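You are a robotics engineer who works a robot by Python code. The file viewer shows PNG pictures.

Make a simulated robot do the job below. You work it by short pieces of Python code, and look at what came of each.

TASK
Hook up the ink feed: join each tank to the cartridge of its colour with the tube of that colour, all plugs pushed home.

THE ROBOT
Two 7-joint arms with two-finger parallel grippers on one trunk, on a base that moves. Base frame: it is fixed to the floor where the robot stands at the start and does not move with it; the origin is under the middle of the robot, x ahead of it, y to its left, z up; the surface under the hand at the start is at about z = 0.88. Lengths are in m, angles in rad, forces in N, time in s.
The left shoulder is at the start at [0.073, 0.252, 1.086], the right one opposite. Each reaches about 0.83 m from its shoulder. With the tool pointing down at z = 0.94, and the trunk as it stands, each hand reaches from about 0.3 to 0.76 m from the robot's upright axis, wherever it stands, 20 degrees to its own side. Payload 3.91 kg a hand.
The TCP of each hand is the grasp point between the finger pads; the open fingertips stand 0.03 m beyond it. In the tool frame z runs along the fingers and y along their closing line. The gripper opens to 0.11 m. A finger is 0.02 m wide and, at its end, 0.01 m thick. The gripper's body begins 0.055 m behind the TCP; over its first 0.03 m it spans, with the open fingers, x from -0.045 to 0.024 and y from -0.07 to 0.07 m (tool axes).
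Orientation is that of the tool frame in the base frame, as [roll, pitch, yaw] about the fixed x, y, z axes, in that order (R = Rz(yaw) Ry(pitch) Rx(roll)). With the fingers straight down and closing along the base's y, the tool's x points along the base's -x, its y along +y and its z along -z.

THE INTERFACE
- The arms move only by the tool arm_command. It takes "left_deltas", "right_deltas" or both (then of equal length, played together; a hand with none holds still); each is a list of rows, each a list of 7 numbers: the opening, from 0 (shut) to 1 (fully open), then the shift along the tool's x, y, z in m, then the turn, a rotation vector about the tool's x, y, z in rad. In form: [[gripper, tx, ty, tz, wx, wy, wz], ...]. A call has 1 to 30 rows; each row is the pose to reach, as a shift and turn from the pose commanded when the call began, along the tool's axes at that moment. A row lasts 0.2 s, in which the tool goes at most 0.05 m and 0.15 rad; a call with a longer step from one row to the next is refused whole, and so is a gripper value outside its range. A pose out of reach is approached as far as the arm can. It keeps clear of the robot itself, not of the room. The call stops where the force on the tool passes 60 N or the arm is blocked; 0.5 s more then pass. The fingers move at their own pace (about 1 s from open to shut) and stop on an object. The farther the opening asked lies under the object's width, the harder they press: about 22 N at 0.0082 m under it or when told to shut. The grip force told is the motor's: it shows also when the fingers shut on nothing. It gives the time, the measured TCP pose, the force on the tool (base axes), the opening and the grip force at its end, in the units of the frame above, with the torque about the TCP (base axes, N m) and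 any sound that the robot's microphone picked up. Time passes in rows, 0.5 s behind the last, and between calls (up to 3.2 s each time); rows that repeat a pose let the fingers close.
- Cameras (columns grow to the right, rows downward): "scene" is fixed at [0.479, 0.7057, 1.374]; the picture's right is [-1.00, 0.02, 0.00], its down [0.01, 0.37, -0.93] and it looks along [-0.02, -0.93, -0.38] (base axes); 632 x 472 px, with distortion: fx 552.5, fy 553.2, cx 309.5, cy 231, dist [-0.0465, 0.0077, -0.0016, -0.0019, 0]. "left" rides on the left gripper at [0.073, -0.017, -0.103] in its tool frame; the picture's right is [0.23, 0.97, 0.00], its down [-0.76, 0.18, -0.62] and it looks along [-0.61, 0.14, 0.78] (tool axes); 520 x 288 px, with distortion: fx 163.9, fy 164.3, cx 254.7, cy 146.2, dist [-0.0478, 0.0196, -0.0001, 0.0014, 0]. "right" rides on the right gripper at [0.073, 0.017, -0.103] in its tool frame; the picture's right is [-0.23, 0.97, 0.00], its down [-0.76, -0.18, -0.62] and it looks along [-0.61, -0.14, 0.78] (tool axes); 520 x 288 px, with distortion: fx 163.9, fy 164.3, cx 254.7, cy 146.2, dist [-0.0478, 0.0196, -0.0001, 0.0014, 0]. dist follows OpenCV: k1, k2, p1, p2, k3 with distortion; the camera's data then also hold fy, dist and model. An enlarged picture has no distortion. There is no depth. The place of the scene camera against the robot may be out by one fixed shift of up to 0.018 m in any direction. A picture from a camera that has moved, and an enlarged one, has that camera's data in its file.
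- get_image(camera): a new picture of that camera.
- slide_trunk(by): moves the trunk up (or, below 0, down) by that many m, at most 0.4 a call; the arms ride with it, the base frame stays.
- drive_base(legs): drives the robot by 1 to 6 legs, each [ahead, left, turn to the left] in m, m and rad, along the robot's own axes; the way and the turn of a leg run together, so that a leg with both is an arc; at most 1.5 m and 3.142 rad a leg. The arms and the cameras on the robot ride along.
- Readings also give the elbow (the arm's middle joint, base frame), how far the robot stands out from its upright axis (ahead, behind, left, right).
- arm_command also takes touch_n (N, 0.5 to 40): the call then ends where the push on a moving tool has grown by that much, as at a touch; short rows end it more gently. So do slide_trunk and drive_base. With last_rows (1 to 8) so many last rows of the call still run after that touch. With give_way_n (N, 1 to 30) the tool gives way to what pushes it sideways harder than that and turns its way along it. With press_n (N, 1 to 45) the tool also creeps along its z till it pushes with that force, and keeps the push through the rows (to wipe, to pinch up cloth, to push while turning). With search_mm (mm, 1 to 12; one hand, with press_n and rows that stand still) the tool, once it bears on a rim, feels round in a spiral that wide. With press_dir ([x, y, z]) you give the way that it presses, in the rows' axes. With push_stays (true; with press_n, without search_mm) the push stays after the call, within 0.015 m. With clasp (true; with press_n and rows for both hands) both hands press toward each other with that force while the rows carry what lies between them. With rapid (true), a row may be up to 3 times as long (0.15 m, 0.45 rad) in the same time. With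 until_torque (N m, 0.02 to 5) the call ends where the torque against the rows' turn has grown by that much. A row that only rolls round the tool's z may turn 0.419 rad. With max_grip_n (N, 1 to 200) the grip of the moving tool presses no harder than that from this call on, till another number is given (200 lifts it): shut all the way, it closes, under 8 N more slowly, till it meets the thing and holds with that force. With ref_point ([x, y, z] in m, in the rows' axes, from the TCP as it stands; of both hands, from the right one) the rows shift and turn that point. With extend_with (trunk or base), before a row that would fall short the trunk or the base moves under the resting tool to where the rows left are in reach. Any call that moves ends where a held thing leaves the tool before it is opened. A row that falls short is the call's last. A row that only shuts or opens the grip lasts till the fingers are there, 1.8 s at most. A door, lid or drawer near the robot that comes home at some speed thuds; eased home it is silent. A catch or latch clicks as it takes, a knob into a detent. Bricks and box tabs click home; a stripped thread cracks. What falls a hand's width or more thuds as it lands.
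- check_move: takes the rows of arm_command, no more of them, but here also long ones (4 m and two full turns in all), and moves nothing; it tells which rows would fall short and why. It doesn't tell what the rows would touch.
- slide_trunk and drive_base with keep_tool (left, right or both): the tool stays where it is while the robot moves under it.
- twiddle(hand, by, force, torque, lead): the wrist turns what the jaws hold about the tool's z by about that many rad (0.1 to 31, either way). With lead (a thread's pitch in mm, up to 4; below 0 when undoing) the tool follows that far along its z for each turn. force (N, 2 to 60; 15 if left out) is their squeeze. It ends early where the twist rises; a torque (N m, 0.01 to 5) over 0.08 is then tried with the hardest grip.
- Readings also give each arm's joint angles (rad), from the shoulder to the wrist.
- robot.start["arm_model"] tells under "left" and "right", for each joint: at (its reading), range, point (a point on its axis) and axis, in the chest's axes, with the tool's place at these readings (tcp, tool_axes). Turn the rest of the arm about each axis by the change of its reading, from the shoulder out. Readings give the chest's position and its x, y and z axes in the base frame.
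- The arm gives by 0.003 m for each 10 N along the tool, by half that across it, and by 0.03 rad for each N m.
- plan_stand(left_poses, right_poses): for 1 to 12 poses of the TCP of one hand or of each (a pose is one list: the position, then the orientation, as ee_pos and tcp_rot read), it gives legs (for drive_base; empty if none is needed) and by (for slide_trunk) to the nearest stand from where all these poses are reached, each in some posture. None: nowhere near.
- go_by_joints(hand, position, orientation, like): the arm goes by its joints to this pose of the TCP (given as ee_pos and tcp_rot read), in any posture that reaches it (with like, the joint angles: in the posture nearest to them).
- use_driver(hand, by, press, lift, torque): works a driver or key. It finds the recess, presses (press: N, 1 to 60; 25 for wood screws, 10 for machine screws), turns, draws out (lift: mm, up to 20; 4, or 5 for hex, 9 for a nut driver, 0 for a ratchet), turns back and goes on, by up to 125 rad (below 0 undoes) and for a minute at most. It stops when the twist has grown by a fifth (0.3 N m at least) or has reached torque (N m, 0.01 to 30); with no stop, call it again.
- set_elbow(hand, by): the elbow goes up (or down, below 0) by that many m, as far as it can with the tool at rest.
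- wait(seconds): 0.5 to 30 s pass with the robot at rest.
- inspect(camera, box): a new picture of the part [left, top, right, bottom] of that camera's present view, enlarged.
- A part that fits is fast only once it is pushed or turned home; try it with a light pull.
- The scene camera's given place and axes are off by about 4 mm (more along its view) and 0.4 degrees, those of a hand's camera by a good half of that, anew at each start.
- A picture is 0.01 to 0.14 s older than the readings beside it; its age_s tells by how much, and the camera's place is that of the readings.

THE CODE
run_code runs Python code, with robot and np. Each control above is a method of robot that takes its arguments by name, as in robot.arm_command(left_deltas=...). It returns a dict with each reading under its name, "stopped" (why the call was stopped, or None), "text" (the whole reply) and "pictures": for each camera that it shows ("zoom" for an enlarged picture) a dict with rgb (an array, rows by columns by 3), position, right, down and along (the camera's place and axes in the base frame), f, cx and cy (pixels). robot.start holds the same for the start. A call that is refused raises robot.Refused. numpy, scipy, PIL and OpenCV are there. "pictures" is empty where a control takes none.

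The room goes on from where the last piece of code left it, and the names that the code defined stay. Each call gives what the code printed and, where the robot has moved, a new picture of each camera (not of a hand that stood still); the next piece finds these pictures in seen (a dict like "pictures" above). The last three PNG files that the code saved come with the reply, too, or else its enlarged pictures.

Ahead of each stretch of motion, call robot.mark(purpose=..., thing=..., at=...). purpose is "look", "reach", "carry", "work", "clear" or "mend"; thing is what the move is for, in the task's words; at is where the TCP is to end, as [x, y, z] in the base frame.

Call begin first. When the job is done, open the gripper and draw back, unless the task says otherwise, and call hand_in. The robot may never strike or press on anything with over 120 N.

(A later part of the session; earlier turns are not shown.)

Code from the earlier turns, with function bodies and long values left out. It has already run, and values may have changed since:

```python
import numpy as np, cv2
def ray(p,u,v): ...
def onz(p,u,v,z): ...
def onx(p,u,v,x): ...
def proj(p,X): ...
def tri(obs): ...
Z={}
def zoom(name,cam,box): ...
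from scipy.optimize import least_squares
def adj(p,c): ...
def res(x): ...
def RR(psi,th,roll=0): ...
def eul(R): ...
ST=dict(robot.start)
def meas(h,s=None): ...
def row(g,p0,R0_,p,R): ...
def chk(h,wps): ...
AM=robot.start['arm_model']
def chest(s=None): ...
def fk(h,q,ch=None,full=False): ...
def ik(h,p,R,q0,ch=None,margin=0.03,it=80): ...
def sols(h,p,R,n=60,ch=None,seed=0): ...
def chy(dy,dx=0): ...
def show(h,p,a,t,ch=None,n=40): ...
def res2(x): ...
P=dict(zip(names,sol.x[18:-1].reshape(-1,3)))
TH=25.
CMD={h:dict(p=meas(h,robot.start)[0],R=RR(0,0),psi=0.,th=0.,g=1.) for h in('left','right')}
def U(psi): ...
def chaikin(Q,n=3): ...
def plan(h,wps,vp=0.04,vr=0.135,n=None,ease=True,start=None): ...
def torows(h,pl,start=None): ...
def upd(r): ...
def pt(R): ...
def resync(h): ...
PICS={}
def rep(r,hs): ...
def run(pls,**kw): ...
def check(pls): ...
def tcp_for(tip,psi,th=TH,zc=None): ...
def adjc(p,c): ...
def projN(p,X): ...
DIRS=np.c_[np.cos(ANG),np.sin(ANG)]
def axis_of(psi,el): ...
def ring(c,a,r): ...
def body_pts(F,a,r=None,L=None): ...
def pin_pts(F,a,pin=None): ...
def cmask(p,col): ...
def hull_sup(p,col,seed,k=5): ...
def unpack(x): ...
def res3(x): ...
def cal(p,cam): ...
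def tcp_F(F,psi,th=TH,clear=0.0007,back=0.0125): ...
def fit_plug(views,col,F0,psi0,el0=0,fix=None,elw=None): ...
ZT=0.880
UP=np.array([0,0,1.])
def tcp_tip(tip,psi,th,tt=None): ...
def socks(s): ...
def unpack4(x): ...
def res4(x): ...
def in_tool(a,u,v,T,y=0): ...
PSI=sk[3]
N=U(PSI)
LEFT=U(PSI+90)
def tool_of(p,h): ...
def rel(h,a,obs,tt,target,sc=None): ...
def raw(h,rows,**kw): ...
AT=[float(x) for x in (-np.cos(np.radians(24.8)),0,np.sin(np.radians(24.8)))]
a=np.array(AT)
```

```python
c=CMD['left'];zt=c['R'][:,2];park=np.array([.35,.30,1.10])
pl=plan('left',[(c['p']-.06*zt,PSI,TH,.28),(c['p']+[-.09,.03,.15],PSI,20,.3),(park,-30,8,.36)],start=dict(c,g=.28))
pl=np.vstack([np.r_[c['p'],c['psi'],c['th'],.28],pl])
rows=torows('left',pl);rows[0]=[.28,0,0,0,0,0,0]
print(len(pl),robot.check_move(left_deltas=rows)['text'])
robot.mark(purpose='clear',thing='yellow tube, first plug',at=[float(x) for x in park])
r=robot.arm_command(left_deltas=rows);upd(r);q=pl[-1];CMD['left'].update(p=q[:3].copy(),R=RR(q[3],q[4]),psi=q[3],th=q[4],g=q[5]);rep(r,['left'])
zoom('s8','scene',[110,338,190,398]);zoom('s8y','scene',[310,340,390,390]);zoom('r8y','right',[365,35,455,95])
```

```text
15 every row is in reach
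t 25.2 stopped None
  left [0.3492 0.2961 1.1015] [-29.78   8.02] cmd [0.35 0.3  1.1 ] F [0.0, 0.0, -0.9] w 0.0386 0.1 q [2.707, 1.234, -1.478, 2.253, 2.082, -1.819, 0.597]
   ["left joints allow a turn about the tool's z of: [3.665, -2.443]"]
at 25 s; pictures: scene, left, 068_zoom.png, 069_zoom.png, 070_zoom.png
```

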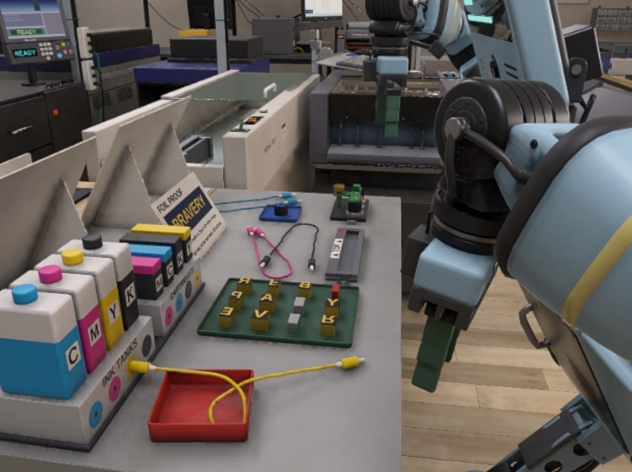

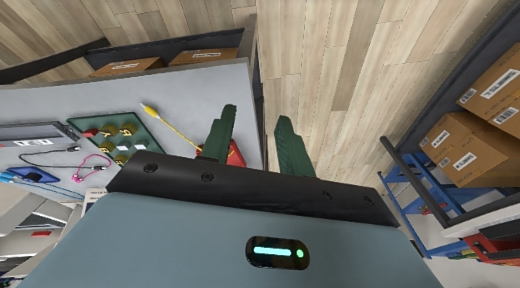

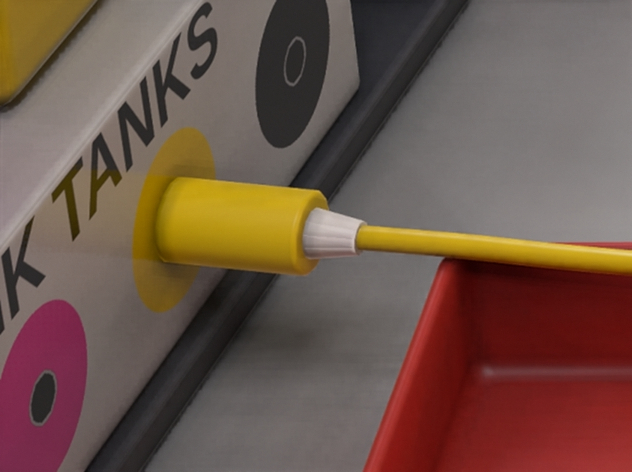

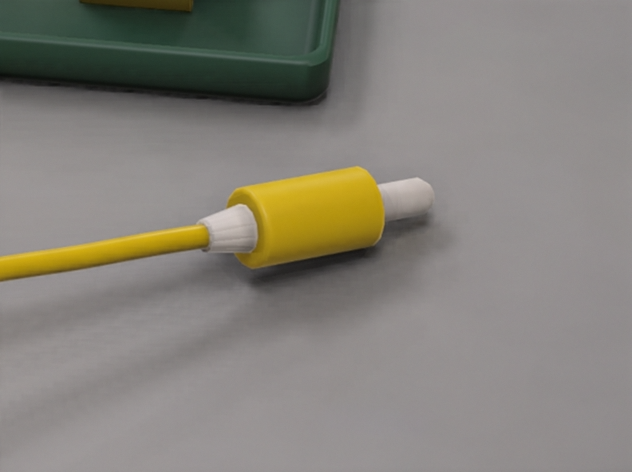

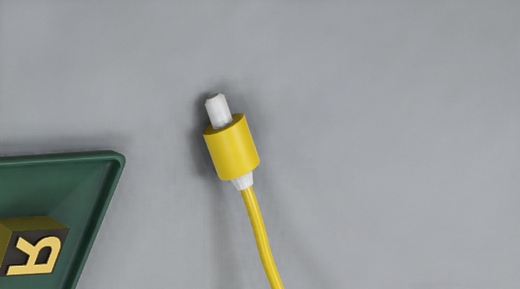

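```python
x,e=fit_plug([(cal(Z['s8y'],'s'),(310,215)),(cal(Z['r8y'],'r'),(232,150))],'Y',np.array([.375,.015,.887]),205);print(x,e)
FY1=x
g=tcp_F(x[:3],x[3]);pre=g+[0,0,.07];print(g)
for q in sols('right',pre,RR(x[3],TH),n=50):print(q.round(2),fk('right',q,None,True)[2][3].round(2))
```

```text
[  0.3847   0.0195   0.8858 207.3419  -9.1122] 1.6637334198158187
[0.4072 0.0312 0.9126]
[ 2.14  0.01 -1.4   1.44 -1.17  1.98  1.06] [ 0.41 -0.23  1.1 ]
[ 2.2   0.02 -1.48  1.44  2.02 -1.92 -2.11] [ 0.4  -0.23  1.12]
[ 2.81 -0.17 -2.25  1.44  2.75 -1.44 -2.6 ] [ 0.33 -0.17  1.28]
at 25 s; pictures: none, as the robot has not moved
```

```python
th=17.
g=tcp_F(x[:3],x[3],th,clear=.001);pre=g+[0,0,.07]
qt,e=ik('right',pre,RR(x[3],th),[2.35,0,-1.7,1.44,2.2,-1.7,-2.2]);print(qt,e,pre)
q0=np.array(ST['right_joint angles'])
for s in np.linspace(0,1,11):
    p,R,pts,ax=fk('right',q0+s*(qt-q0),None,True);print(round(s,1),p.round(2),'z',R[:,2].round(2),'elbow',pts[3].round(2),'wrist',pts[5].round(2))
print(ST['chest position'],ST['robot x, y, heading'])
```

```text
[ 2.419   0.0737 -1.6934  1.5728  2.13   -1.6408 -2.1571] 6.8597703421977425e-06 [0.4037 0.0294 0.9831]
0.0 [ 0.31 -0.3   1.19] z [-0. -0. -1.] elbow [ 0.09 -0.51  1.3 ] wrist [ 0.31 -0.3   1.38]
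0.1 [ 0.32 -0.28  1.22] z [ 0.08  0.63 -0.77] elbow [ 0.07 -0.55  1.23] wrist [ 0.31 -0.4   1.36]
0.2 [ 0.36 -0.29  1.28] z [ 0.2   0.96 -0.21] elbow [ 0.07 -0.58  1.16] wrist [ 0.32 -0.47  1.32]
0.3 [ 0.41 -0.34  1.33] z [0.32 0.88 0.36] elbow [ 0.1  -0.59  1.1 ] wrist [ 0.35 -0.51  1.26]
0.4 [ 0.5  -0.38  1.33] z [0.49 0.6  0.63] elbow [ 0.15 -0.57  1.05] wrist [ 0.4  -0.5   1.21]
0.5 [ 0.59 -0.36  1.28] z [0.7  0.44 0.56] elbow [ 0.21 -0.55  1.02] wrist [ 0.46 -0.44  1.17]
0.6 [ 0.66 -0.25  1.21] z [0.8  0.54 0.25] elbow [ 0.28 -0.51  1.01] wrist [ 0.51 -0.36  1.16]
0.7 [ 0.65 -0.11  1.14] z [ 0.66  0.74 -0.16] elbow [ 0.34 -0.45  1.04] wrist [ 0.53 -0.25  1.17]
0.8 [0.58 0.01 1.07] z [ 0.31  0.75 -0.58] elbow [ 0.38 -0.39  1.08] wrist [ 0.52 -0.13  1.18]
0.9 [0.48 0.05 1.01] z [-0.05  0.43 -0.9 ] elbow [ 0.4  -0.32  1.13] wrist [ 0.49 -0.03  1.18]
1.0 [0.4  0.03 0.98] z [-0.26 -0.13 -0.96] elbow [ 0.39 -0.25  1.18] wrist [0.45 0.05 1.16]
[0.0559, -0.0003, 1.0959] [-0.0056, -0.0001, 0.001]
at 25 s; pictures: none, as the robot has not moved
```

```python
robot.mark(purpose='reach',thing='yellow tube, second plug',at=[float(v) for v in g])
try:
    r=robot.go_by_joints(hand='right',position=[float(v) for v in pre],orientation=[float(v) for v in eul(RR(x[3],th))],like=[float(v) for v in qt]);upd(r)
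    CMD['right'].update(p=pre.copy(),R=RR(x[3],th),psi=x[3],th=th);rep(r,['right'])
    zoom('r9','right',[215,40,315,110]);zoom('s9','scene',[310,340,390,390])
except robot.Refused as ex:print('refused',ex)
```

```text
refused it found no way there; nothing moved
at 25 s; pictures: scene
```

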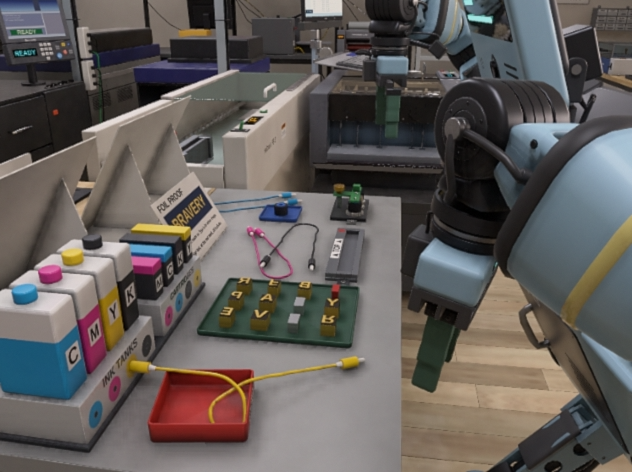

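```python
from scipy.optimize import minimize
rg=np.array(AM['right']['range'])
def leg(qa,qb,n=9):
    F=[fk('right',qa+s*(qb-qa),None,True) for s in np.linspace(0,1,n)]
    Pp=np.array([f[0] for f in F]);d=Pp[-1]-Pp[0];t=np.clip((Pp-Pp[0])@d/(d@d),0,1)
    dev=np.linalg.norm(Pp-Pp[0]-np.outer(t,d),axis=1).max()
    return np.linalg.norm(np.diff(Pp,axis=0),axis=1).sum(),dev,Pp,np.array([f[2][3] for f in F]),np.array([f[2][5] for f in F])
def cost(qm):
    c=0
    for k,(a_,b_) in enumerate(((q0,qm),(qm,qt))):
        L,dev,Pp,El,W=leg(a_,b_)
        c+=L+20*max(0,dev-.15)+0.12*np.linalg.norm(b_-a_)+20*np.clip(1.02-El[:,2],0,None).max()+20*np.clip(.33-Pp[1:,0],0,None).max()*(k==1)+20*np.clip(.30-Pp[:,0],0,None).max()+20*np.clip((1.1 if k==0 else .98)-Pp[:,2],0,None).max()
    return c
best=minimize(cost,q0+.6*(qt-q0),method='Powell',bounds=[(l+.1,h-.1) for l,h in rg],options=dict(maxfev=1500,xtol=.02,ftol=.002))
qm=best.x;print(qm,best.fun,cost(q0+.6*(qt-q0)))
for a_,b_ in((q0,qm),(qm,qt)):
    L,dev,Pp,El,W=leg(a_,b_);print(L,dev);print(np.c_[Pp,El,W].round(2))
```

```text
[ 2.2098  0.9696 -1.3757  2.4131  1.114  -0.4884 -2.2065] 1.390588746764833 2.296089162228126
0.44409600946895367 0.12452697497417439
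[[ 0.31 -0.3   1.19  0.09 -0.51  1.3   0.31 -0.3   1.38]
 [ 0.3  -0.28  1.18  0.06 -0.54  1.25  0.3  -0.37  1.35]
 [ 0.31 -0.25  1.21  0.06 -0.57  1.2   0.3  -0.41  1.31]
 [ 0.33 -0.24  1.25  0.07 -0.58  1.14  0.31 -0.43  1.27]
 [ 0.36 -0.24  1.27  0.1  -0.59  1.1   0.32 -0.42  1.23]
 [ 0.4  -0.22  1.28  0.14 -0.58  1.08  0.34 -0.38  1.2 ]
 [ 0.43 -0.17  1.26  0.19 -0.56  1.07  0.36 -0.33  1.18]
 [ 0.44 -0.1   1.2   0.24 -0.54  1.08  0.36 -0.27  1.17]
 [ 0.42 -0.04  1.12  0.28 -0.51  1.11  0.34 -0.21  1.16]]
0.21043659721902974 0.05612389589967994
[[ 0.42 -0.04  1.12  0.28 -0.51  1.11  0.34 -0.21  1.16]
 [ 0.45 -0.03  1.09  0.31 -0.48  1.12  0.37 -0.19  1.17]
 [ 0.46 -0.01  1.06  0.33 -0.46  1.13  0.39 -0.16  1.17]
 [ 0.47 -0.    1.04  0.35 -0.43  1.14  0.41 -0.12  1.17]
 [ 0.46  0.01  1.01  0.37 -0.39  1.15  0.43 -0.09  1.17]
 [ 0.45  0.02  1.    0.38 -0.36  1.16  0.44 -0.05  1.17]
 [ 0.44  0.02  0.98  0.39 -0.32  1.17  0.45 -0.02  1.17]
 [ 0.42  0.02  0.98  0.39 -0.28  1.18  0.45  0.02  1.17]
 [ 0.4   0.03  0.98  0.39 -0.25  1.18  0.45  0.05  1.16]]
at 25 s; pictures: none, as the robot has not moved
```

```python
def gj(h,p,R,q):
    r=robot.go_by_joints(hand=h,position=[float(v) for v in p],orientation=[float(v) for v in eul(R)],like=[float(v) for v in q]);upd(r)
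    CMD[h].update(p=np.array(p),R=R);rep(r,[h]);return r
pm,Rm=fk('right',qm)
robot.mark(purpose='reach',thing='yellow tube, second plug',at=[float(v) for v in g])
try:
    r=gj('right',pm,Rm,qm)
    assert np.abs(np.array(r['right_joint angles'])-qm).max()<.6
    r=gj('right',pre,RR(x[3],th),qt);CMD['right'].update(psi=x[3],th=th)
    zoom('r9','right',[205,40,305,110]);zoom('s9','scene',[310,340,390,390])
except robot.Refused as ex:print('refused',ex)
```

```text
t 29.8 stopped None
  right [ 0.4197 -0.0432  1.1187] [-116.96  -76.84] cmd [ 0.4201 -0.043   1.1201] F [-0.1, 0.3, 0.0] w 0.1102 0.1 q [2.288, 0.977, -1.463, 2.414, 1.084, -0.443, -2.161]
t 32.4 stopped None
  right [0.4028 0.0293 0.9829] [-152.64   17.13] cmd [0.4037 0.0294 0.9831] F [-0.4, 0.4, -0.2] w 0.1102 0.1 q [2.428, 0.075, -1.695, 1.574, 2.136, -1.641, -2.161]
at 32 s; pictures: scene, right, 076_zoom.png, 077_zoom.png
```

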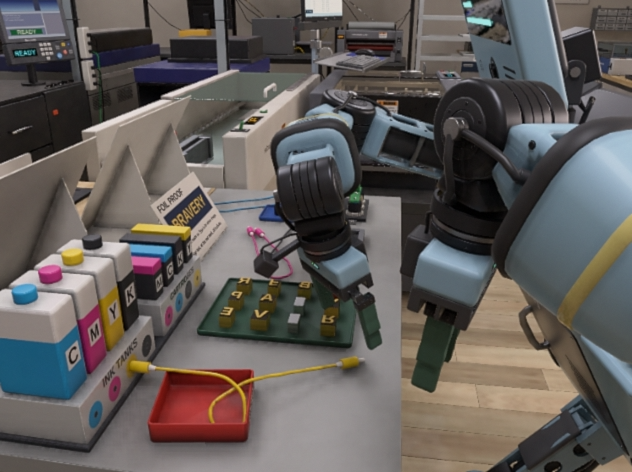

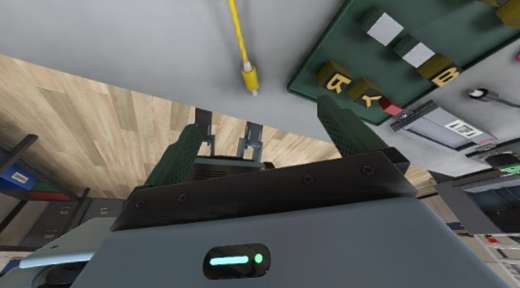

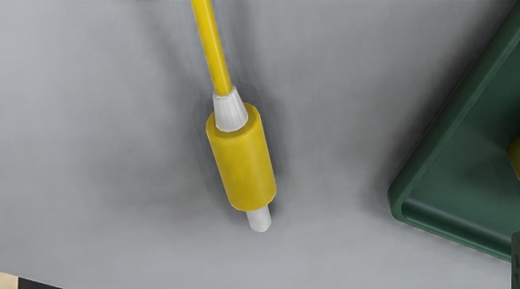

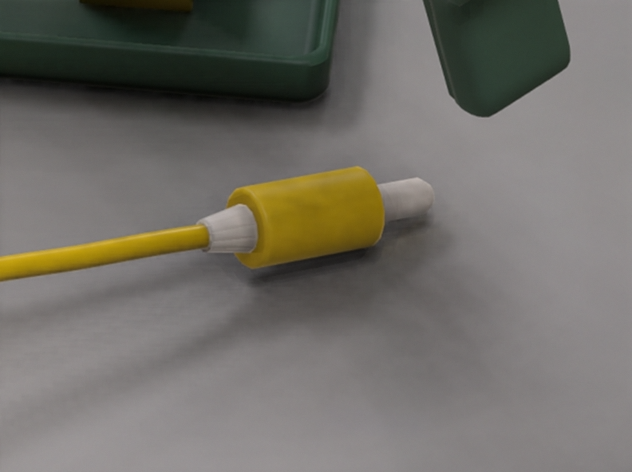

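```python
zoom('r9f','right',[175,85,335,140])
x,e=fit_plug([(cal(Z['s9'],'s'),(310,215)),(cal(Z['r9'],'r'),(240,160))],'Y',FY1[:3],205,-9);print(x,e)
x2,e=fit_plug([(cal(Z['s9'],'s'),(310,215))],'Y',FY1[:3],205,-9,fix=.8873);print(x2,e)
T=tool_of(Z['r9f'],'right');print(T[0])
for d in([.0095,-.0555,.0305],[.0095,.0555,.0305]):print(proj(cal(Z['r9f'],'r'),T[0]+T[1]@d))
for d in([.01,-.065,.0305],[-.01,-.065,.0305]):print(proj(cal(Z['s9'],'s'),T[0]+T[1]@d))
```

```text
[  0.3847   0.0186   0.8849 207.305   -9.0764] 2.3250647493324084
[  0.3853   0.0218   0.8873 210.4598 -11.3455] 0.749120713373924
[0.405  0.0288 0.9824]
[ 66.1874 179.6757]
[457.569  94.659]
[469.407  122.9386]
[564.502   62.1044]
at 32 s; pictures: 079_zoom.png
```

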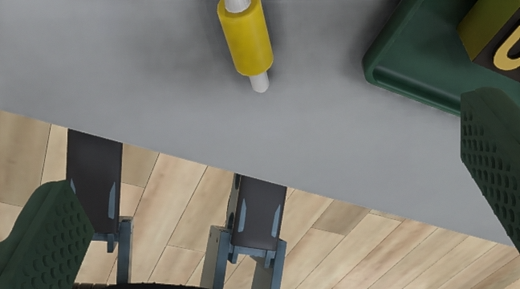

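```python
def locate(h,hv,sv,col,F0,psi0,el0=0,zfix=None,elw=0.3):
    p=cal(Z[hv[0]],h);hh=hv[2] if len(hv)>2 else hull_sup(p,col,hv[1]);T=tool_of(Z[hv[0]],h)
    if sv:s=cal(Z[sv[0]],'s');hs_=sv[2] if len(sv)>2 else hull_sup(s,col,sv[1])
    def f(x):
        q=dict(p);q['position']=p['position']+x[5:];B=body_pts(x[:3],axis_of(x[3],x[4]),0.0075,0.0257)
        o=list(((projN(q,B)@DIRS.T).max(0)-hh)/2)
        if sv:o+=list(((projN(s,B)@DIRS.T).max(0)-hs_)/3)
        zf=ZT+0.0074+0.0257*max(0,np.sin(np.radians(x[4]))) if zfix is None else zfix
        return np.r_[o,(x[2]-zf)/0.0004,x[5:]/0.0012,(x[4]-el0)*elw]
    r_=least_squares(f,np.r_[F0,psi0,el0,0,0,0],x_scale=[.001]*3+[1,1]+[.001]*3,loss='soft_l1')
    print('plug',r_.x[:5],'shift',r_.x[5:],'rms',np.sqrt(np.mean(r_.fun**2)).round(2),'true tool - cmd',T[0]+r_.x[5:]-CMD[h]['p'])
    return r_.x[:5],T[0]+r_.x[5:]
x,tp=locate('right',('r9',(240,160)),('s9',(310,215)),'Y',FY1[:3],208,-10)
th=16.;g=tcp_F(x[:3],x[3],th,clear=.0015,back=.0135);print(g)
```

```text
plug [  0.3847   0.0211   0.8869 207.0583  -9.1789] shift [-0.0011  0.002   0.0021] rms 0.55 true tool - cmd [0.0002 0.0014 0.0014]
[0.4042 0.0311 0.9136]
at 32 s; pictures: none, as the robot has not moved
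```

```python
def grasp(h,g,psi,th,op=.33,vp=0.022):
    pl=plan(h,[(g,psi,th,op)],vp=vp);pl[:,5]=op
    pl=np.vstack([pl,np.r_[g,psi,th,0]])
    return run({h:pl})
r=grasp('right',g-[0,.0007,.0005],x[3],th,vp=0.016)
zoom('r10','right',[215,90,305,145]);zoom('s10','scene',[310,340,390,390])
```

```text
t 34.5 stopped None
  right [0.4041 0.0292 0.9124] [-152.81   15.87] cmd [0.4042 0.0304 0.9131] F [-0.8, -0.5, 0.0] w 0.0135 22.1 q [2.327, 0.066, -1.789, 1.62, 2.019, -1.513, -2.142]
   ["right joints allow a turn about the tool's z of: [3.491, -0.873]"]
at 35 s; pictures: scene, right, 081_zoom.png, 082_zoom.png
```

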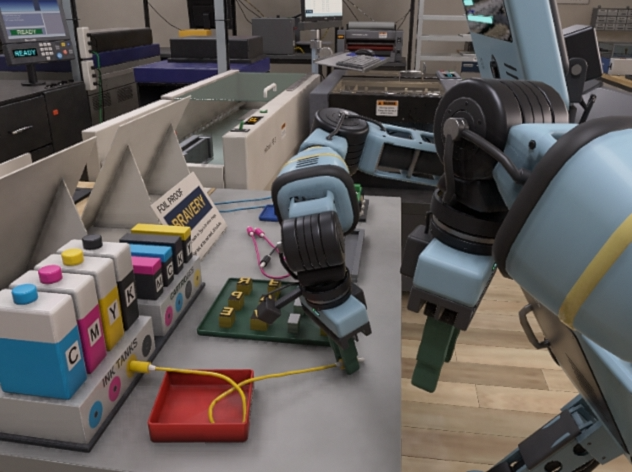

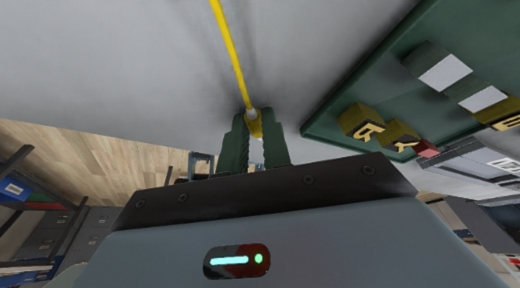

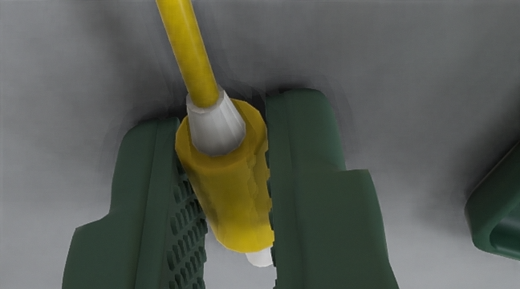

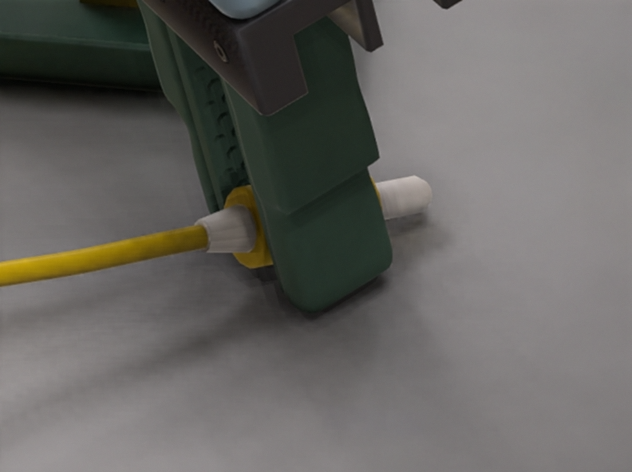

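```python
c=CMD['right']
robot.mark(purpose='carry',thing='yellow tube, second plug to the yellow cartridge',at=[float(v) for v in tcp_tip(P['cY'],PSI,TH)])
pl=plan('right',[(c['p']+[0.01,0,.07],c['psi'],th,0),([.45,.0,1.09],160,18,0),([.50,-.07,1.14],70,20,0)],vr=0.14)
print(len(pl));check({'right':pl})
r=run({'right':pl})
```

```text
20
every row is in reach
t 39.0 stopped None
  right [ 0.5001 -0.0716  1.1415] [70.06 20.05] cmd [ 0.5  -0.07  1.14] F [0.3, -0.9, -1.0] w 0.0136 22.0 q [2.676, 0.524, -1.639, 1.63, 2.112, -1.408, -0.084]
   ["right joints allow a turn about the tool's z of: [3.142, -2.967]"]
at 39 s; pictures: scene, right
```

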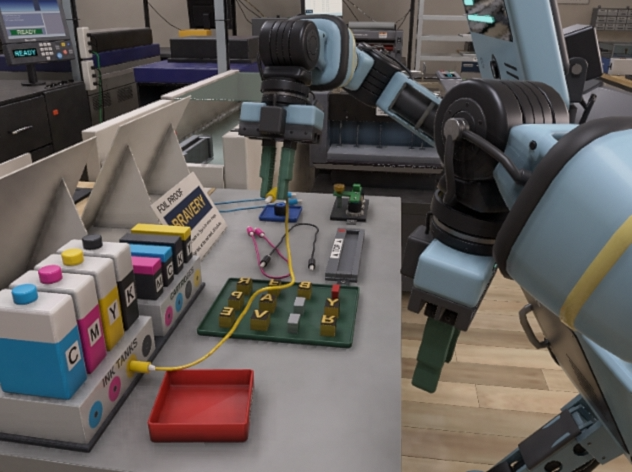

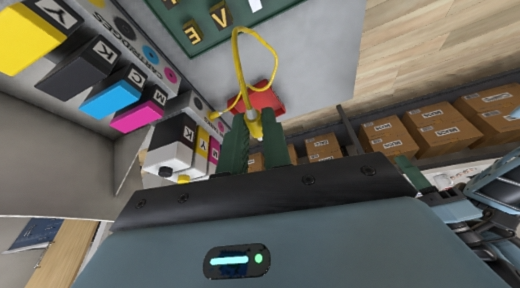

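```python
T=tool_of(Z['r10'],'right');t=in_tool('s10',431,193,T);e=in_tool('s10',202,237,T);print(t,e,np.linalg.norm(t-e),np.degrees(np.arctan2((t-e)[2],-(t-e)[0])))
X,er=tri([(cal(Z['s10'],'s'),202,237),(cal(Z['r10'],'r'),205,97)]);print(T[1].T@(X-T[0]),er)
Rg=RR(x[3],th);gp=g-[0,.0007,.0005];tt=Rg.T@(x[:3]+.015*axis_of(x[3],x[4])-gp);print(tt)
sb=cal(Z['s1'],'s');lb=cal(Z['l_yel'],'l')
print('block',tri([(sb,446,176),(lb,121,246)]))
```

```text
[-0.0281  0.      0.0403] [0.0187 0.     0.019 ] 0.051427451226448526 24.47319363292245
[0.0181 0.     0.0187] [0.0006, 0.0006]
[-0.0271 -0.0006  0.0375]
block (array([ 0.5868, -0.0969,  0.9073]), [0.0007, 0.0007])
at 39 s; pictures: none, as the robot has not moved
```

```python
TTR=np.array([-0.0275,0,0.0393]);INH=24.5
def to_pre(h,name,tt,inh,via,gap=.005,vr=.14):
    th_=inh-3
    w=via+[(tcp_tip(P[name]-(gap+.004)*N+0.05*UP,PSI,th_,tt),PSI,th_,0),(tcp_tip(P[name]-gap*N,PSI,th_,tt),PSI,th_,0)]
    pl=plan(h,w,vp=0.035,vr=vr);return pl
pl=to_pre('right','cY',TTR,INH,[([.57,-.17,1.11],5,21,0)]);print(len(pl));check({'right':pl})
r=run({'right':pl})
def szoom(name,X,w=80,hh=60,dx=12):
    u,v=proj(cal(robot.start['pictures']['scene'],'s'),X);u=int(u)+dx;v=int(v);return zoom(name,'scene',[u-w//2,v-hh//2,u+w//2,v+hh//2])
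szoom('s11',P['cY']);zoom('r11','right',[180,85,360,185])
```

```text
15
every row is in reach
t 42.4 stopped None
  right [ 0.6079 -0.1985  0.9396] [-10.07  21.37] cmd [ 0.6081 -0.1976  0.9378] F [-0.6, 0.3, 0.0] w 0.0136 22.0 q [2.435, 0.616, -1.95, 1.677, 1.459, -1.232, 1.26]
   ["right joints allow a turn about the tool's z of: [1.745, -4.189]"]
at 42 s; pictures: scene, right, 089_zoom.png, 090_zoom.png
```

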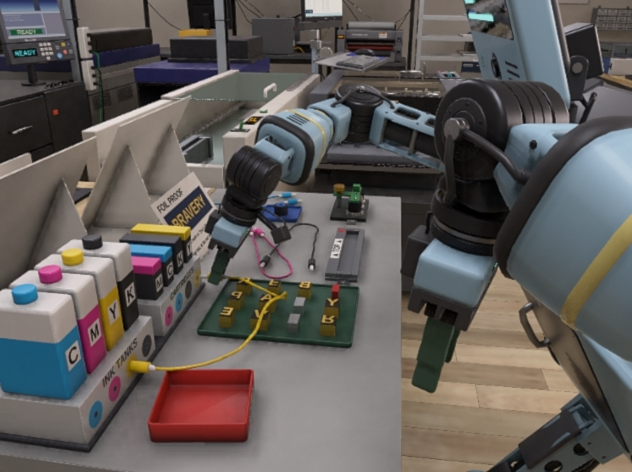

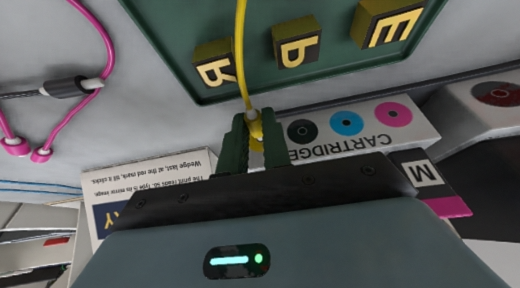

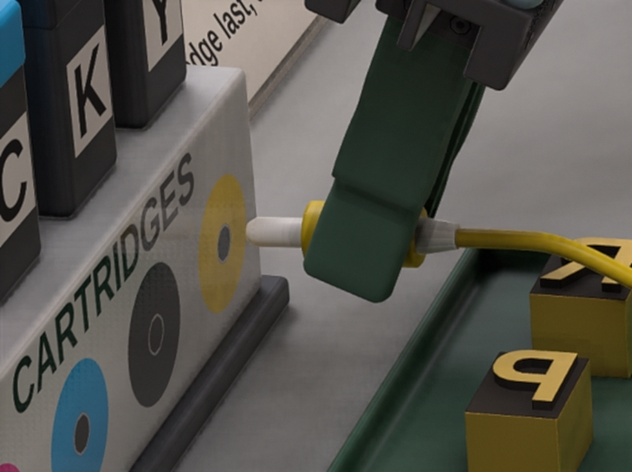

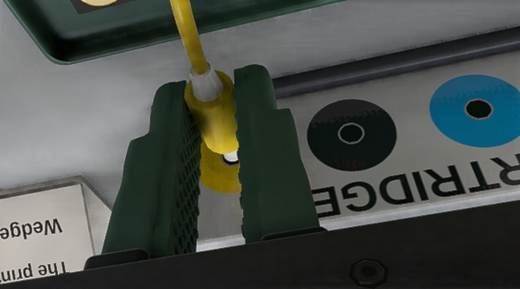

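```python
def rel2(h,a,obs,target,sa,tip_uv,end_uv,sock_uv,end_h=None):
    p=cal(Z[a],h);T=tool_of(Z[a],h);s=cal(Z[sa],'s');off=np.array(sock_uv)-proj(s,P[target])
    def geo(x):
        tt=np.array([x[3],x[6],x[4]]);ax=np.array([-np.cos(np.radians(x[5])),0,np.sin(np.radians(x[5]))])
        return tt,T[0]+x[:3]+T[1]@tt,T[0]+x[:3]+T[1]@(tt-0.0507*ax)
    def f(x):
        q=dict(p);q['position']=p['position']+x[:3];o=[];tt,tip,end=geo(x)
        for n,uv in obs.items():o+=list(proj(q,P[n])-uv)
        o+=list((proj(s,tip)+off-tip_uv)/1.5)
        if end_uv is not None:o+=list((proj(s,end)+off-end_uv)/2)
        if end_h is not None:o+=list((proj(q,end)-end_h)/1.5)
        return np.r_[o,x[:3]/0.002,x[6]/0.0005,(x[5]-25)/5]
    r_=least_squares(f,[0,0,0,-.027,.039,25,0],x_scale=[.001]*5+[1,.001]);tt,tip,end=geo(r_.x);d=tip-P[target]
    out=np.array([d@N,d@LEFT,d[2]]);print('shift',r_.x[:3],'tt',tt,'inh',r_.x[5].round(1),'scene off',off.round(1),'res',r_.fun.round(1),'\ntip-socket (N,left,up)',out)
    return out,tt,r_.x[5]
o,tt,inh=rel2('right','r11',dict(cK=(351,133.5),cC=(478.5,109)),'cY','s11',(246,231),(457,236),(224,244),(201,69))
zoom('r11b','right',[236,120,284,150])
```

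```text
shift [-0.0008  0.002  -0.001 ] tt [-0.0275  0.0003  0.037 ] inh 24.6 scene off [0.2 1.1] res [ 0.2 -0.4 -0.1 -0.1  0.   0.   0.1  0.3 -0.5  0.4 -0.4  1.  -0.5  0.5
 -0.1] 
tip-socket (N,left,up) [-0.0058  0.0005  0.0041]
at 42 s; pictures: 092_zoom.png
```

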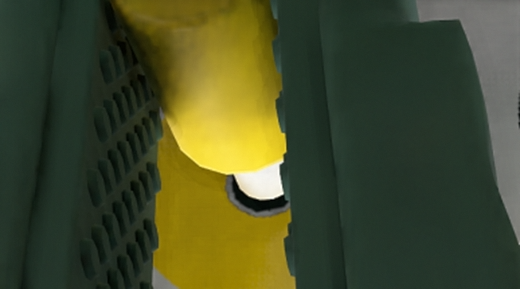

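```python
def insert(h,o,tt,inh,thing):
    c=CMD[h];tip0=c['p']+c['R']@tt;hole=tip0-o[0]*N-o[1]*LEFT-o[2]*UP;th0=c['th'];psi=c['psi']
    m0=meas(h)[0]+meas(h)[1]@tt
    robot.mark(purpose='work',thing=thing,at=[float(v) for v in tcp_tip(hole+.015*N,psi,inh,tt)])
    steps=[(max(o[0],-.003),0),(-.001,.2),(.002,.55),(.005,.9),(.009,1),(.013,1),(.017,1)]
    pl=np.array([np.r_[tcp_tip(hole+d*N,psi,th0+k*(inh-th0),tt),psi,th0+k*(inh-th0),0] for d,k in steps])
    r=run({h:pl},touch_n=9)
    depth=(meas(h)[0]+meas(h)[1]@tt-m0)@N+o[0];print('depth',depth)
    if depth<.008:return False
    return seat(h,inh)
def seat(h,inh):
    a=np.array([-np.cos(np.radians(inh)),0,np.sin(np.radians(inh))])
    r=raw(h,[[0,0,0,0,0,0,0]]*5,press_n=20,press_dir=[float(v) for v in a]);snap='snap' in r['text']
    F=-np.array(r[h+'_contact_force'])@N;p0=meas(h)[0]
    if not snap:print('NO SNAP');return False
    d=(F+3.5)/2400
    r=raw(h,[[0,*[float(v) for v in -k*d*a],0,0,0] for k in(.5,1,1,1)])
    print('pull',np.array(r[h+'_contact_force'])@N,'moved',(meas(h)[0]-p0)@N);return True
ok=insert('right',o,tt,inh,'yellow plug into the yellow cartridge')
szoom('s12',P['cY'])
```

```text
t 44.6 stopped stopped in row 7 (right hand): the force on the tool changed by as much as was asked; the commanded pose now lies on the row's line, as far along as the tool got
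  right [ 0.6246 -0.2007  0.9339] [-10.33  24.87] cmd [ 0.6246 -0.2007  0.9339] F [-1.0, -2.3, 2.7] w 0.0135 22.1 q [2.41, 0.607, -1.953, 1.653, 1.386, -1.201, 1.274]
   ["right joints allow a turn about the tool's z of: [1.745, -4.189]", "stopped in row 7 (right hand): the force on the tool changed by as much as was asked; the commanded pose now lies on the row's line, as far along as the tool got"]
depth 0.012448090231220756
t 45.8 stopped None
  right [ 0.6296 -0.2013  0.9334] [-10.21  24.12] cmd [ 0.6296 -0.2013  0.9334] F [-16.0, -1.6, 4.8] w 0.0135 22.0 q [2.4, 0.593, -1.944, 1.611, 1.405, -1.204, 1.241]
   ["right joints allow a turn about the tool's z of: [1.745, -4.189]", 'heard: snap']
t 46.6 stopped None
  right [ 0.6293 -0.2011  0.933 ] [-10.49  24.81] cmd [ 0.6293 -0.2011  0.933 ] F [-0.7, -4.6, 3.5] w 0.0135 22.4 q [2.402, 0.6, -1.944, 1.632, 1.384, -1.204, 1.264]
   ["right joints allow a turn about the tool's z of: [1.745, -4.189]"]
pull 0.11210709359843325 moved -0.0003302557096590099
at 47 s; pictures: scene, right, 096_zoom.png
```

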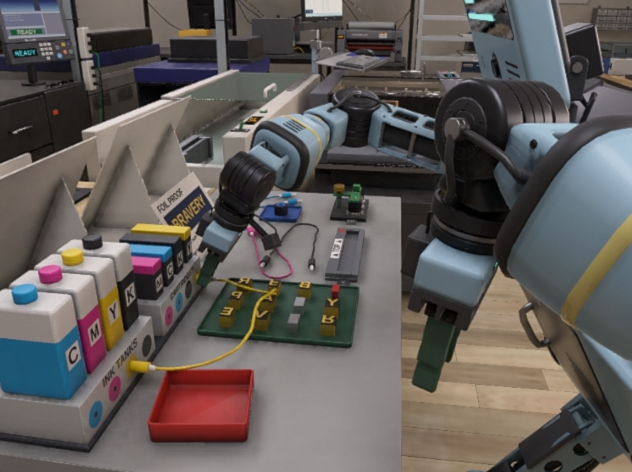

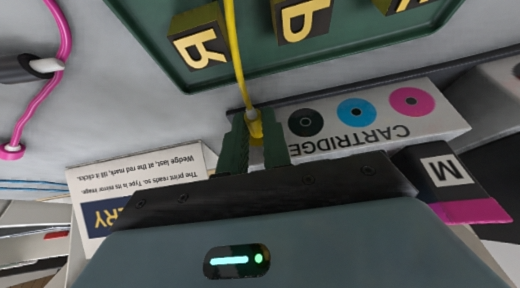

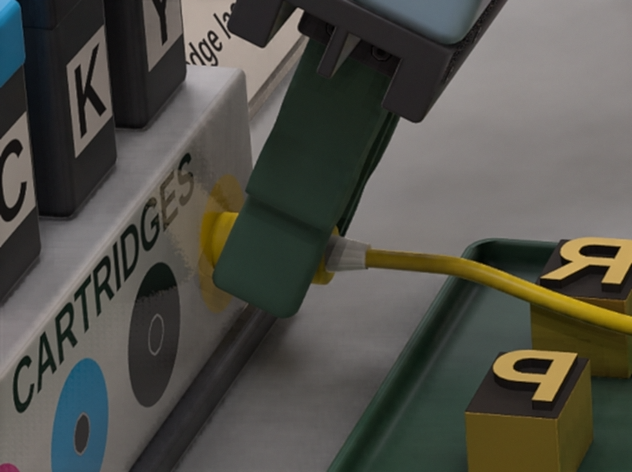

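```python
a=np.array([-np.cos(np.radians(inh)),0,np.sin(np.radians(inh))]);p0=meas('right')[0]
r=raw('right',[[0,*[float(v) for v in -k*.0018*a],0,0,0] for k in(1,1,1)]);print(np.array(r['right_contact_force'])@N,(meas('right')[0]-p0)@N)
szoom('s12',P['cY'])
rm=cal(Z['r_mag'],'r')
aK=(P['K2t']-P['K2r']);aK[2]=0;aK/=np.linalg.norm(aK);nK=np.array([aK[1],-aK[0],0])
for uv in[(290,199),(320,189),(340,184),(360,179),(400,162)]:
    X=onz(rm,*uv,.882);print(X,'behind front',-(X-P['K2t'])@aK-.015,'side',(X-P['K2t'])@nK)
szoom('s13',P['K2r'],dx=0)
```

```text
t 47.3 stopped None
  right [ 0.6291 -0.2011  0.9329] [-10.44  25.15] cmd [ 0.6291 -0.2011  0.9329] F [3.8, -2.6, 4.1] w 0.0135 22.0 q [2.403, 0.604, -1.944, 1.639, 1.377, -1.203, 1.271]
   ["right joints allow a turn about the tool's z of: [1.745, -4.189]"]
4.194853512032472 -0.0001969414270672679
[ 0.5553 -0.3889  0.882 ] behind front 0.06650856955085531 side 0.038430560000806496
[ 0.5509 -0.3634  0.882 ] behind front 0.0433081664852644 side 0.027032040411644306
[ 0.5497 -0.3471  0.882 ] behind front 0.028024655599222473 side 0.021221618030569284
[ 0.5485 -0.331   0.882 ] behind front 0.012919475129276648 side 0.015478992574470435
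[ 0.5395 -0.2983  0.882 ] behind front -0.0159179223369791 side -0.0023972723812431024
at 47 s; pictures: scene, 099_zoom.png, 100_zoom.png
```

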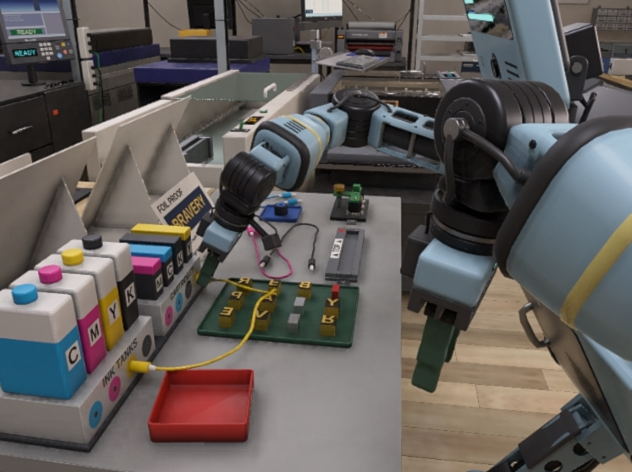

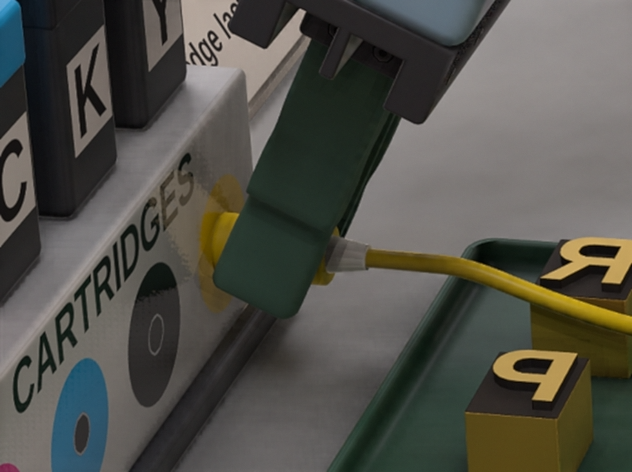

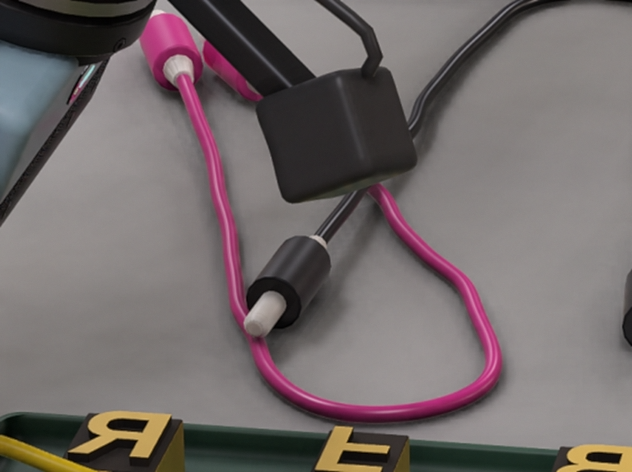

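```python
def release_to(h,wps,op=.27,thing='',purpose='reach',at=None,go=True,vr=.135):
    c=CMD[h];zt=c['R'][:,2]
    pl=plan(h,[(c['p']-.055*zt,c['psi'],c['th'],op)]+wps,start=dict(c,g=op),vr=vr)
    rows=[[op,0,0,0,0,0,0]]+torows(h,pl)
    txt=robot.check_move(**{h+'_deltas':rows})['text'];print(len(rows),txt)
    if not go or 'every row' not in txt:return None
    robot.mark(purpose=purpose,thing=thing,at=[float(v) for v in (wps[-1][0] if at is None else at)])
    r=robot.arm_command(**{h+'_deltas':rows});upd(r);q=pl[-1]
    CMD[h].update(p=q[:3].copy(),R=RR(q[3],q[4]),psi=q[3],th=q[4],g=q[5]);rep(r,[h]);return r
FK2=P['K2t']-.015*U(73.6);g=tcp_F(FK2,73.6,21,clear=.0035,back=.0135)
CMD['right']['R']=RR(PSI,inh);CMD['right'].update(psi=PSI,th=inh)
r=release_to('right',[([.56,-.27,1.02],35,22,.28),(g+[0,0,.05],73.6,21,.28)],thing='black tube, first plug',at=g)
zoom('r14','right',[205,55,305,125]);szoom('s14',FK2,dx=0);szoom('s14b',P['cY'])
```

```text
15 every row is in reach
t 51.3 stopped None
  right [ 0.5293 -0.3377  0.9655] [73.58 21.09] cmd [ 0.5304 -0.3377  0.9656] F [-0.3, 0.4, 0.5] w 0.0294 0.1 q [2.372, 1.138, -1.759, 1.714, 1.936, -1.333, -0.74]
   ["right joints allow a turn about the tool's z of: [3.84, -2.269]"]
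at 51 s; pictures: scene, right, 104_zoom.png, 105_zoom.png, 106_zoom.png
```

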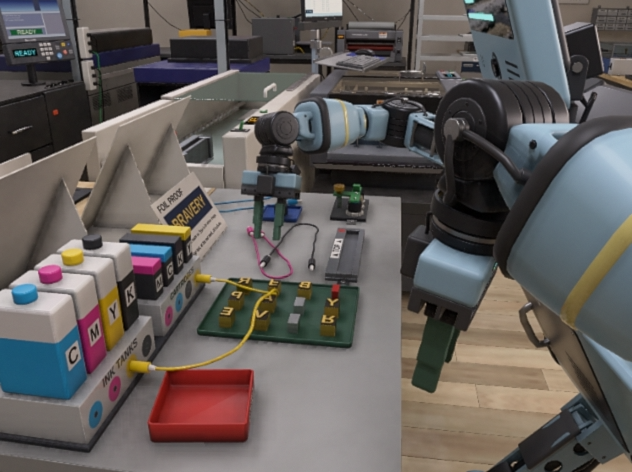

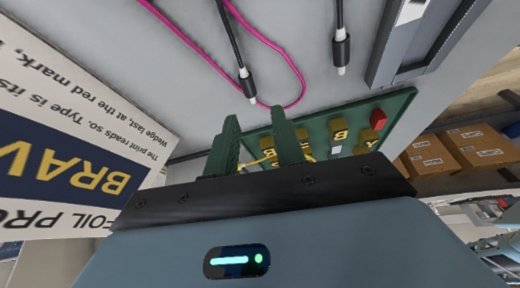

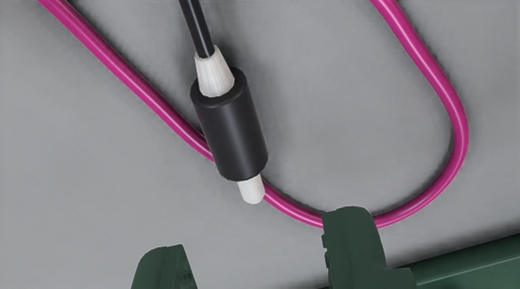

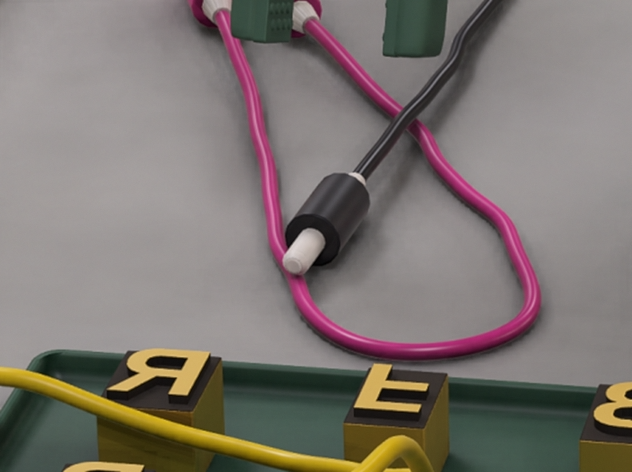

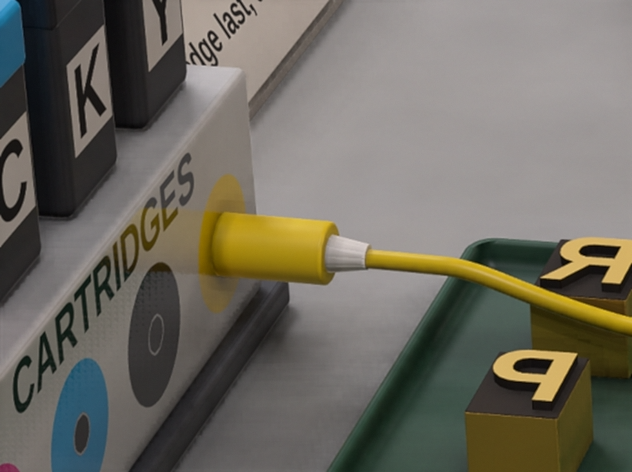

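```python
def sup(pts): return (np.array(pts,float)@DIRS.T).max(0)
hv=sup([(191,92),(196,80),(232,67),(243,72),(248,85),(268,155),(266,166),(256,176),(240,181),(226,179),(218,170),(193,103)])
sv=sup([(285,236),(290,220),(322,180),(335,173),(352,174),(365,185),(370,202),(366,215),(338,252),(325,263),(312,266),(290,250)])
x,tp=locate('right',('r14',None,hv),('s14',None,sv),'K',FK2,73.6,-4)
T=tool_of(Z['r14'],'right')
for d in([.0095,-.0152,.0305],[.0095,.0152,.0305]):print(proj(cal(Z['r14'],'r'),T[0]+T[1]@d))
for d in([.01,-.0152,.0305],[.01,.0152,.0305]):print(proj(cal(Z['s14'],'s'),tp+T[1]@d))
print(tcp_F(x[:3],x[3],21,clear=.003,back=.0135))
```

```text
plug [ 0.5384 -0.314   0.8874 74.2301 -0.7193] shift [-0.0003 -0.001   0.0022] rms 0.53 true tool - cmd [-0.0024 -0.0005  0.0023]
[181.9367 244.5261]
[317.113  215.1616]
[294.3803  25.7308]
[406.2976  37.5615]
[ 0.5318 -0.3376  0.9151]
at 51 s; pictures: none, as the robot has not moved
```

```python
g=tcp_F(x[:3],x[3],24,clear=.0025,back=.0135)+[.0015,.0003,-.0005]
r=grasp('right',g,x[3],24,op=.26,vp=.016)
zoom('r15','right',[215,90,305,145]);szoom('s15',FK2,dx=0)
```

```text
t 53.2 stopped None
  right [ 0.5317 -0.3389  0.9147] [73.9  24.12] cmd [ 0.5329 -0.3387  0.9139] F [2.8, -1.0, 5.8] w 0.0135 22.2 q [2.271, 1.161, -1.794, 1.714, 1.925, -1.185, -0.819]
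   ["right joints allow a turn about the tool's z of: [3.84, -2.094]"]
at 53 s; pictures: scene, right, 109_zoom.png, 110_zoom.png
```

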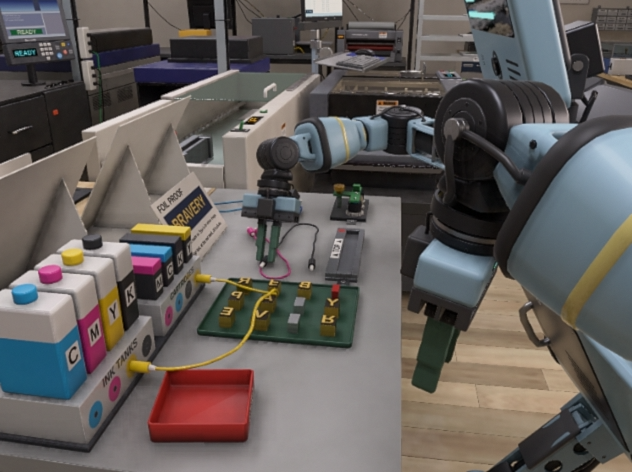

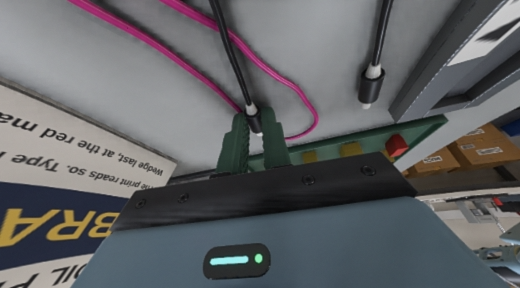

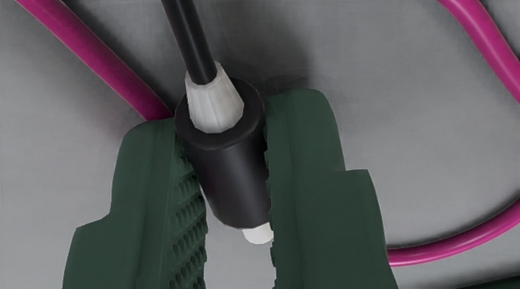

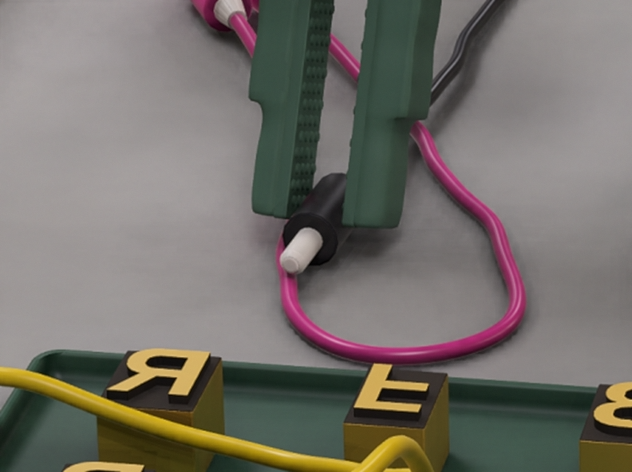

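```python
T=tool_of(Z['r15'],'right');tip=x[:3]+.015*axis_of(x[3],x[4]);tt=T[1].T@(tip-T[0]);print(tt,T[0])
X,er=tri([(cal(Z['s15'],'s'),292,264),(cal(Z['r15'],'r'),260,234)]);print(T[1].T@(X-T[0]),er)
tt=np.array([-.0265,0,.0415]);inh=24.5
c=CMD['right']
robot.mark(purpose='carry',thing='black tube, first plug to the black cartridge',at=[float(v) for v in tcp_tip(P['cK'],PSI,TH)])
pl=to_pre('right','cK',tt,inh,[(c['p']+[0,0,.07],c['psi'],24,0),([.56,-.22,1.05],15,22,0)],gap=.007);print(len(pl));check({'right':pl})
r=run({'right':pl})
szoom('s16',P['cK']);zoom('r16','right',[180,85,360,185])
```

```text
[-0.0255  0.002   0.0435] [ 0.5328 -0.3395  0.9165]
[-0.0253  0.0008  0.043 ] [0.0009, 0.0009]
15
every row is in reach
t 56.6 stopped None
  right [ 0.6121 -0.1517  0.9386] [-10.02  21.49] cmd [ 0.6141 -0.1531  0.9402] F [0.1, -0.2, -0.6] w 0.0134 22.6 q [2.412, 0.499, -1.932, 1.623, 1.463, -1.244, 1.321]
   ["right joints allow a turn about the tool's z of: [1.745, -4.189]"]
at 57 s; pictures: scene, right, 114_zoom.png, 115_zoom.png
```

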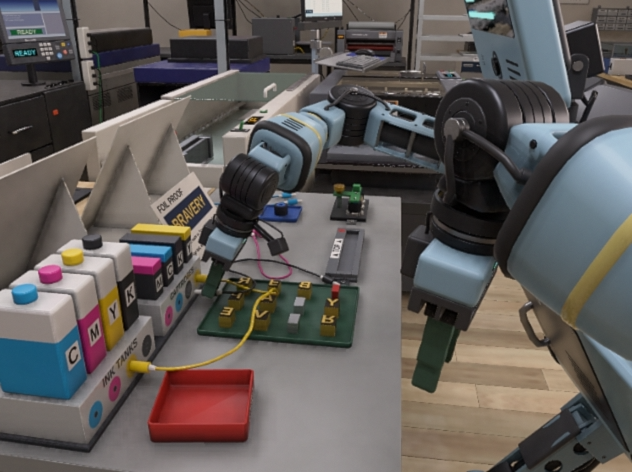

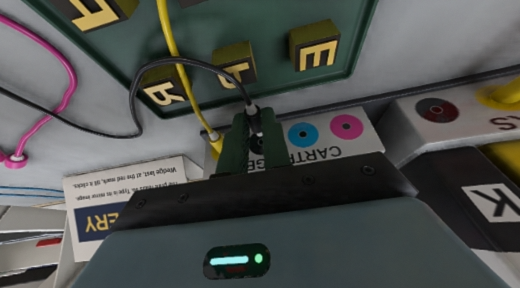

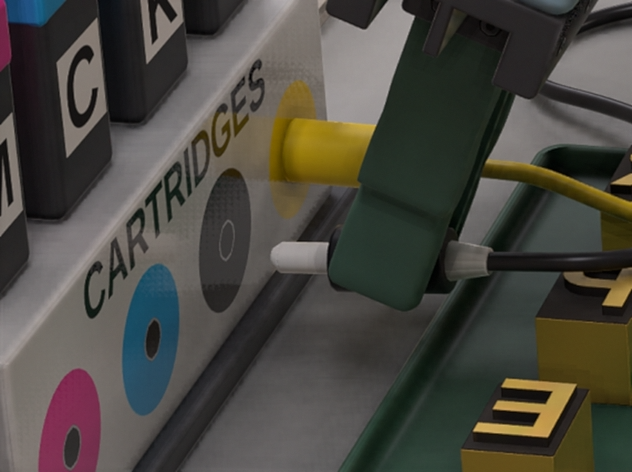

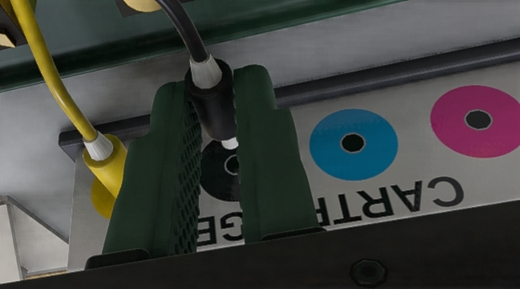

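```python
o,tt,inh=rel2('right','r16',dict(cC=(353,143),cM=(479,119)),'cK','s16',(271,257),(489,261),(227,240),(201,58))
zoom('r16b','right',[230,98,290,150])
```

```text
shift [-0.0008 -0.0001 -0.0011] tt [-0.0259  0.0003  0.0431] inh 25.5 scene off [0.3 0.2] res [ 0.6 -0.2 -0.5  0.5 -0.4  0.1  0.  -0.4 -0.7 -0.4 -0.4 -0.  -0.6  0.7
  0.1] 
tip-socket (N,left,up) [-0.0097 -0.0001 -0.0036]
at 57 s; pictures: 117_zoom.png
```

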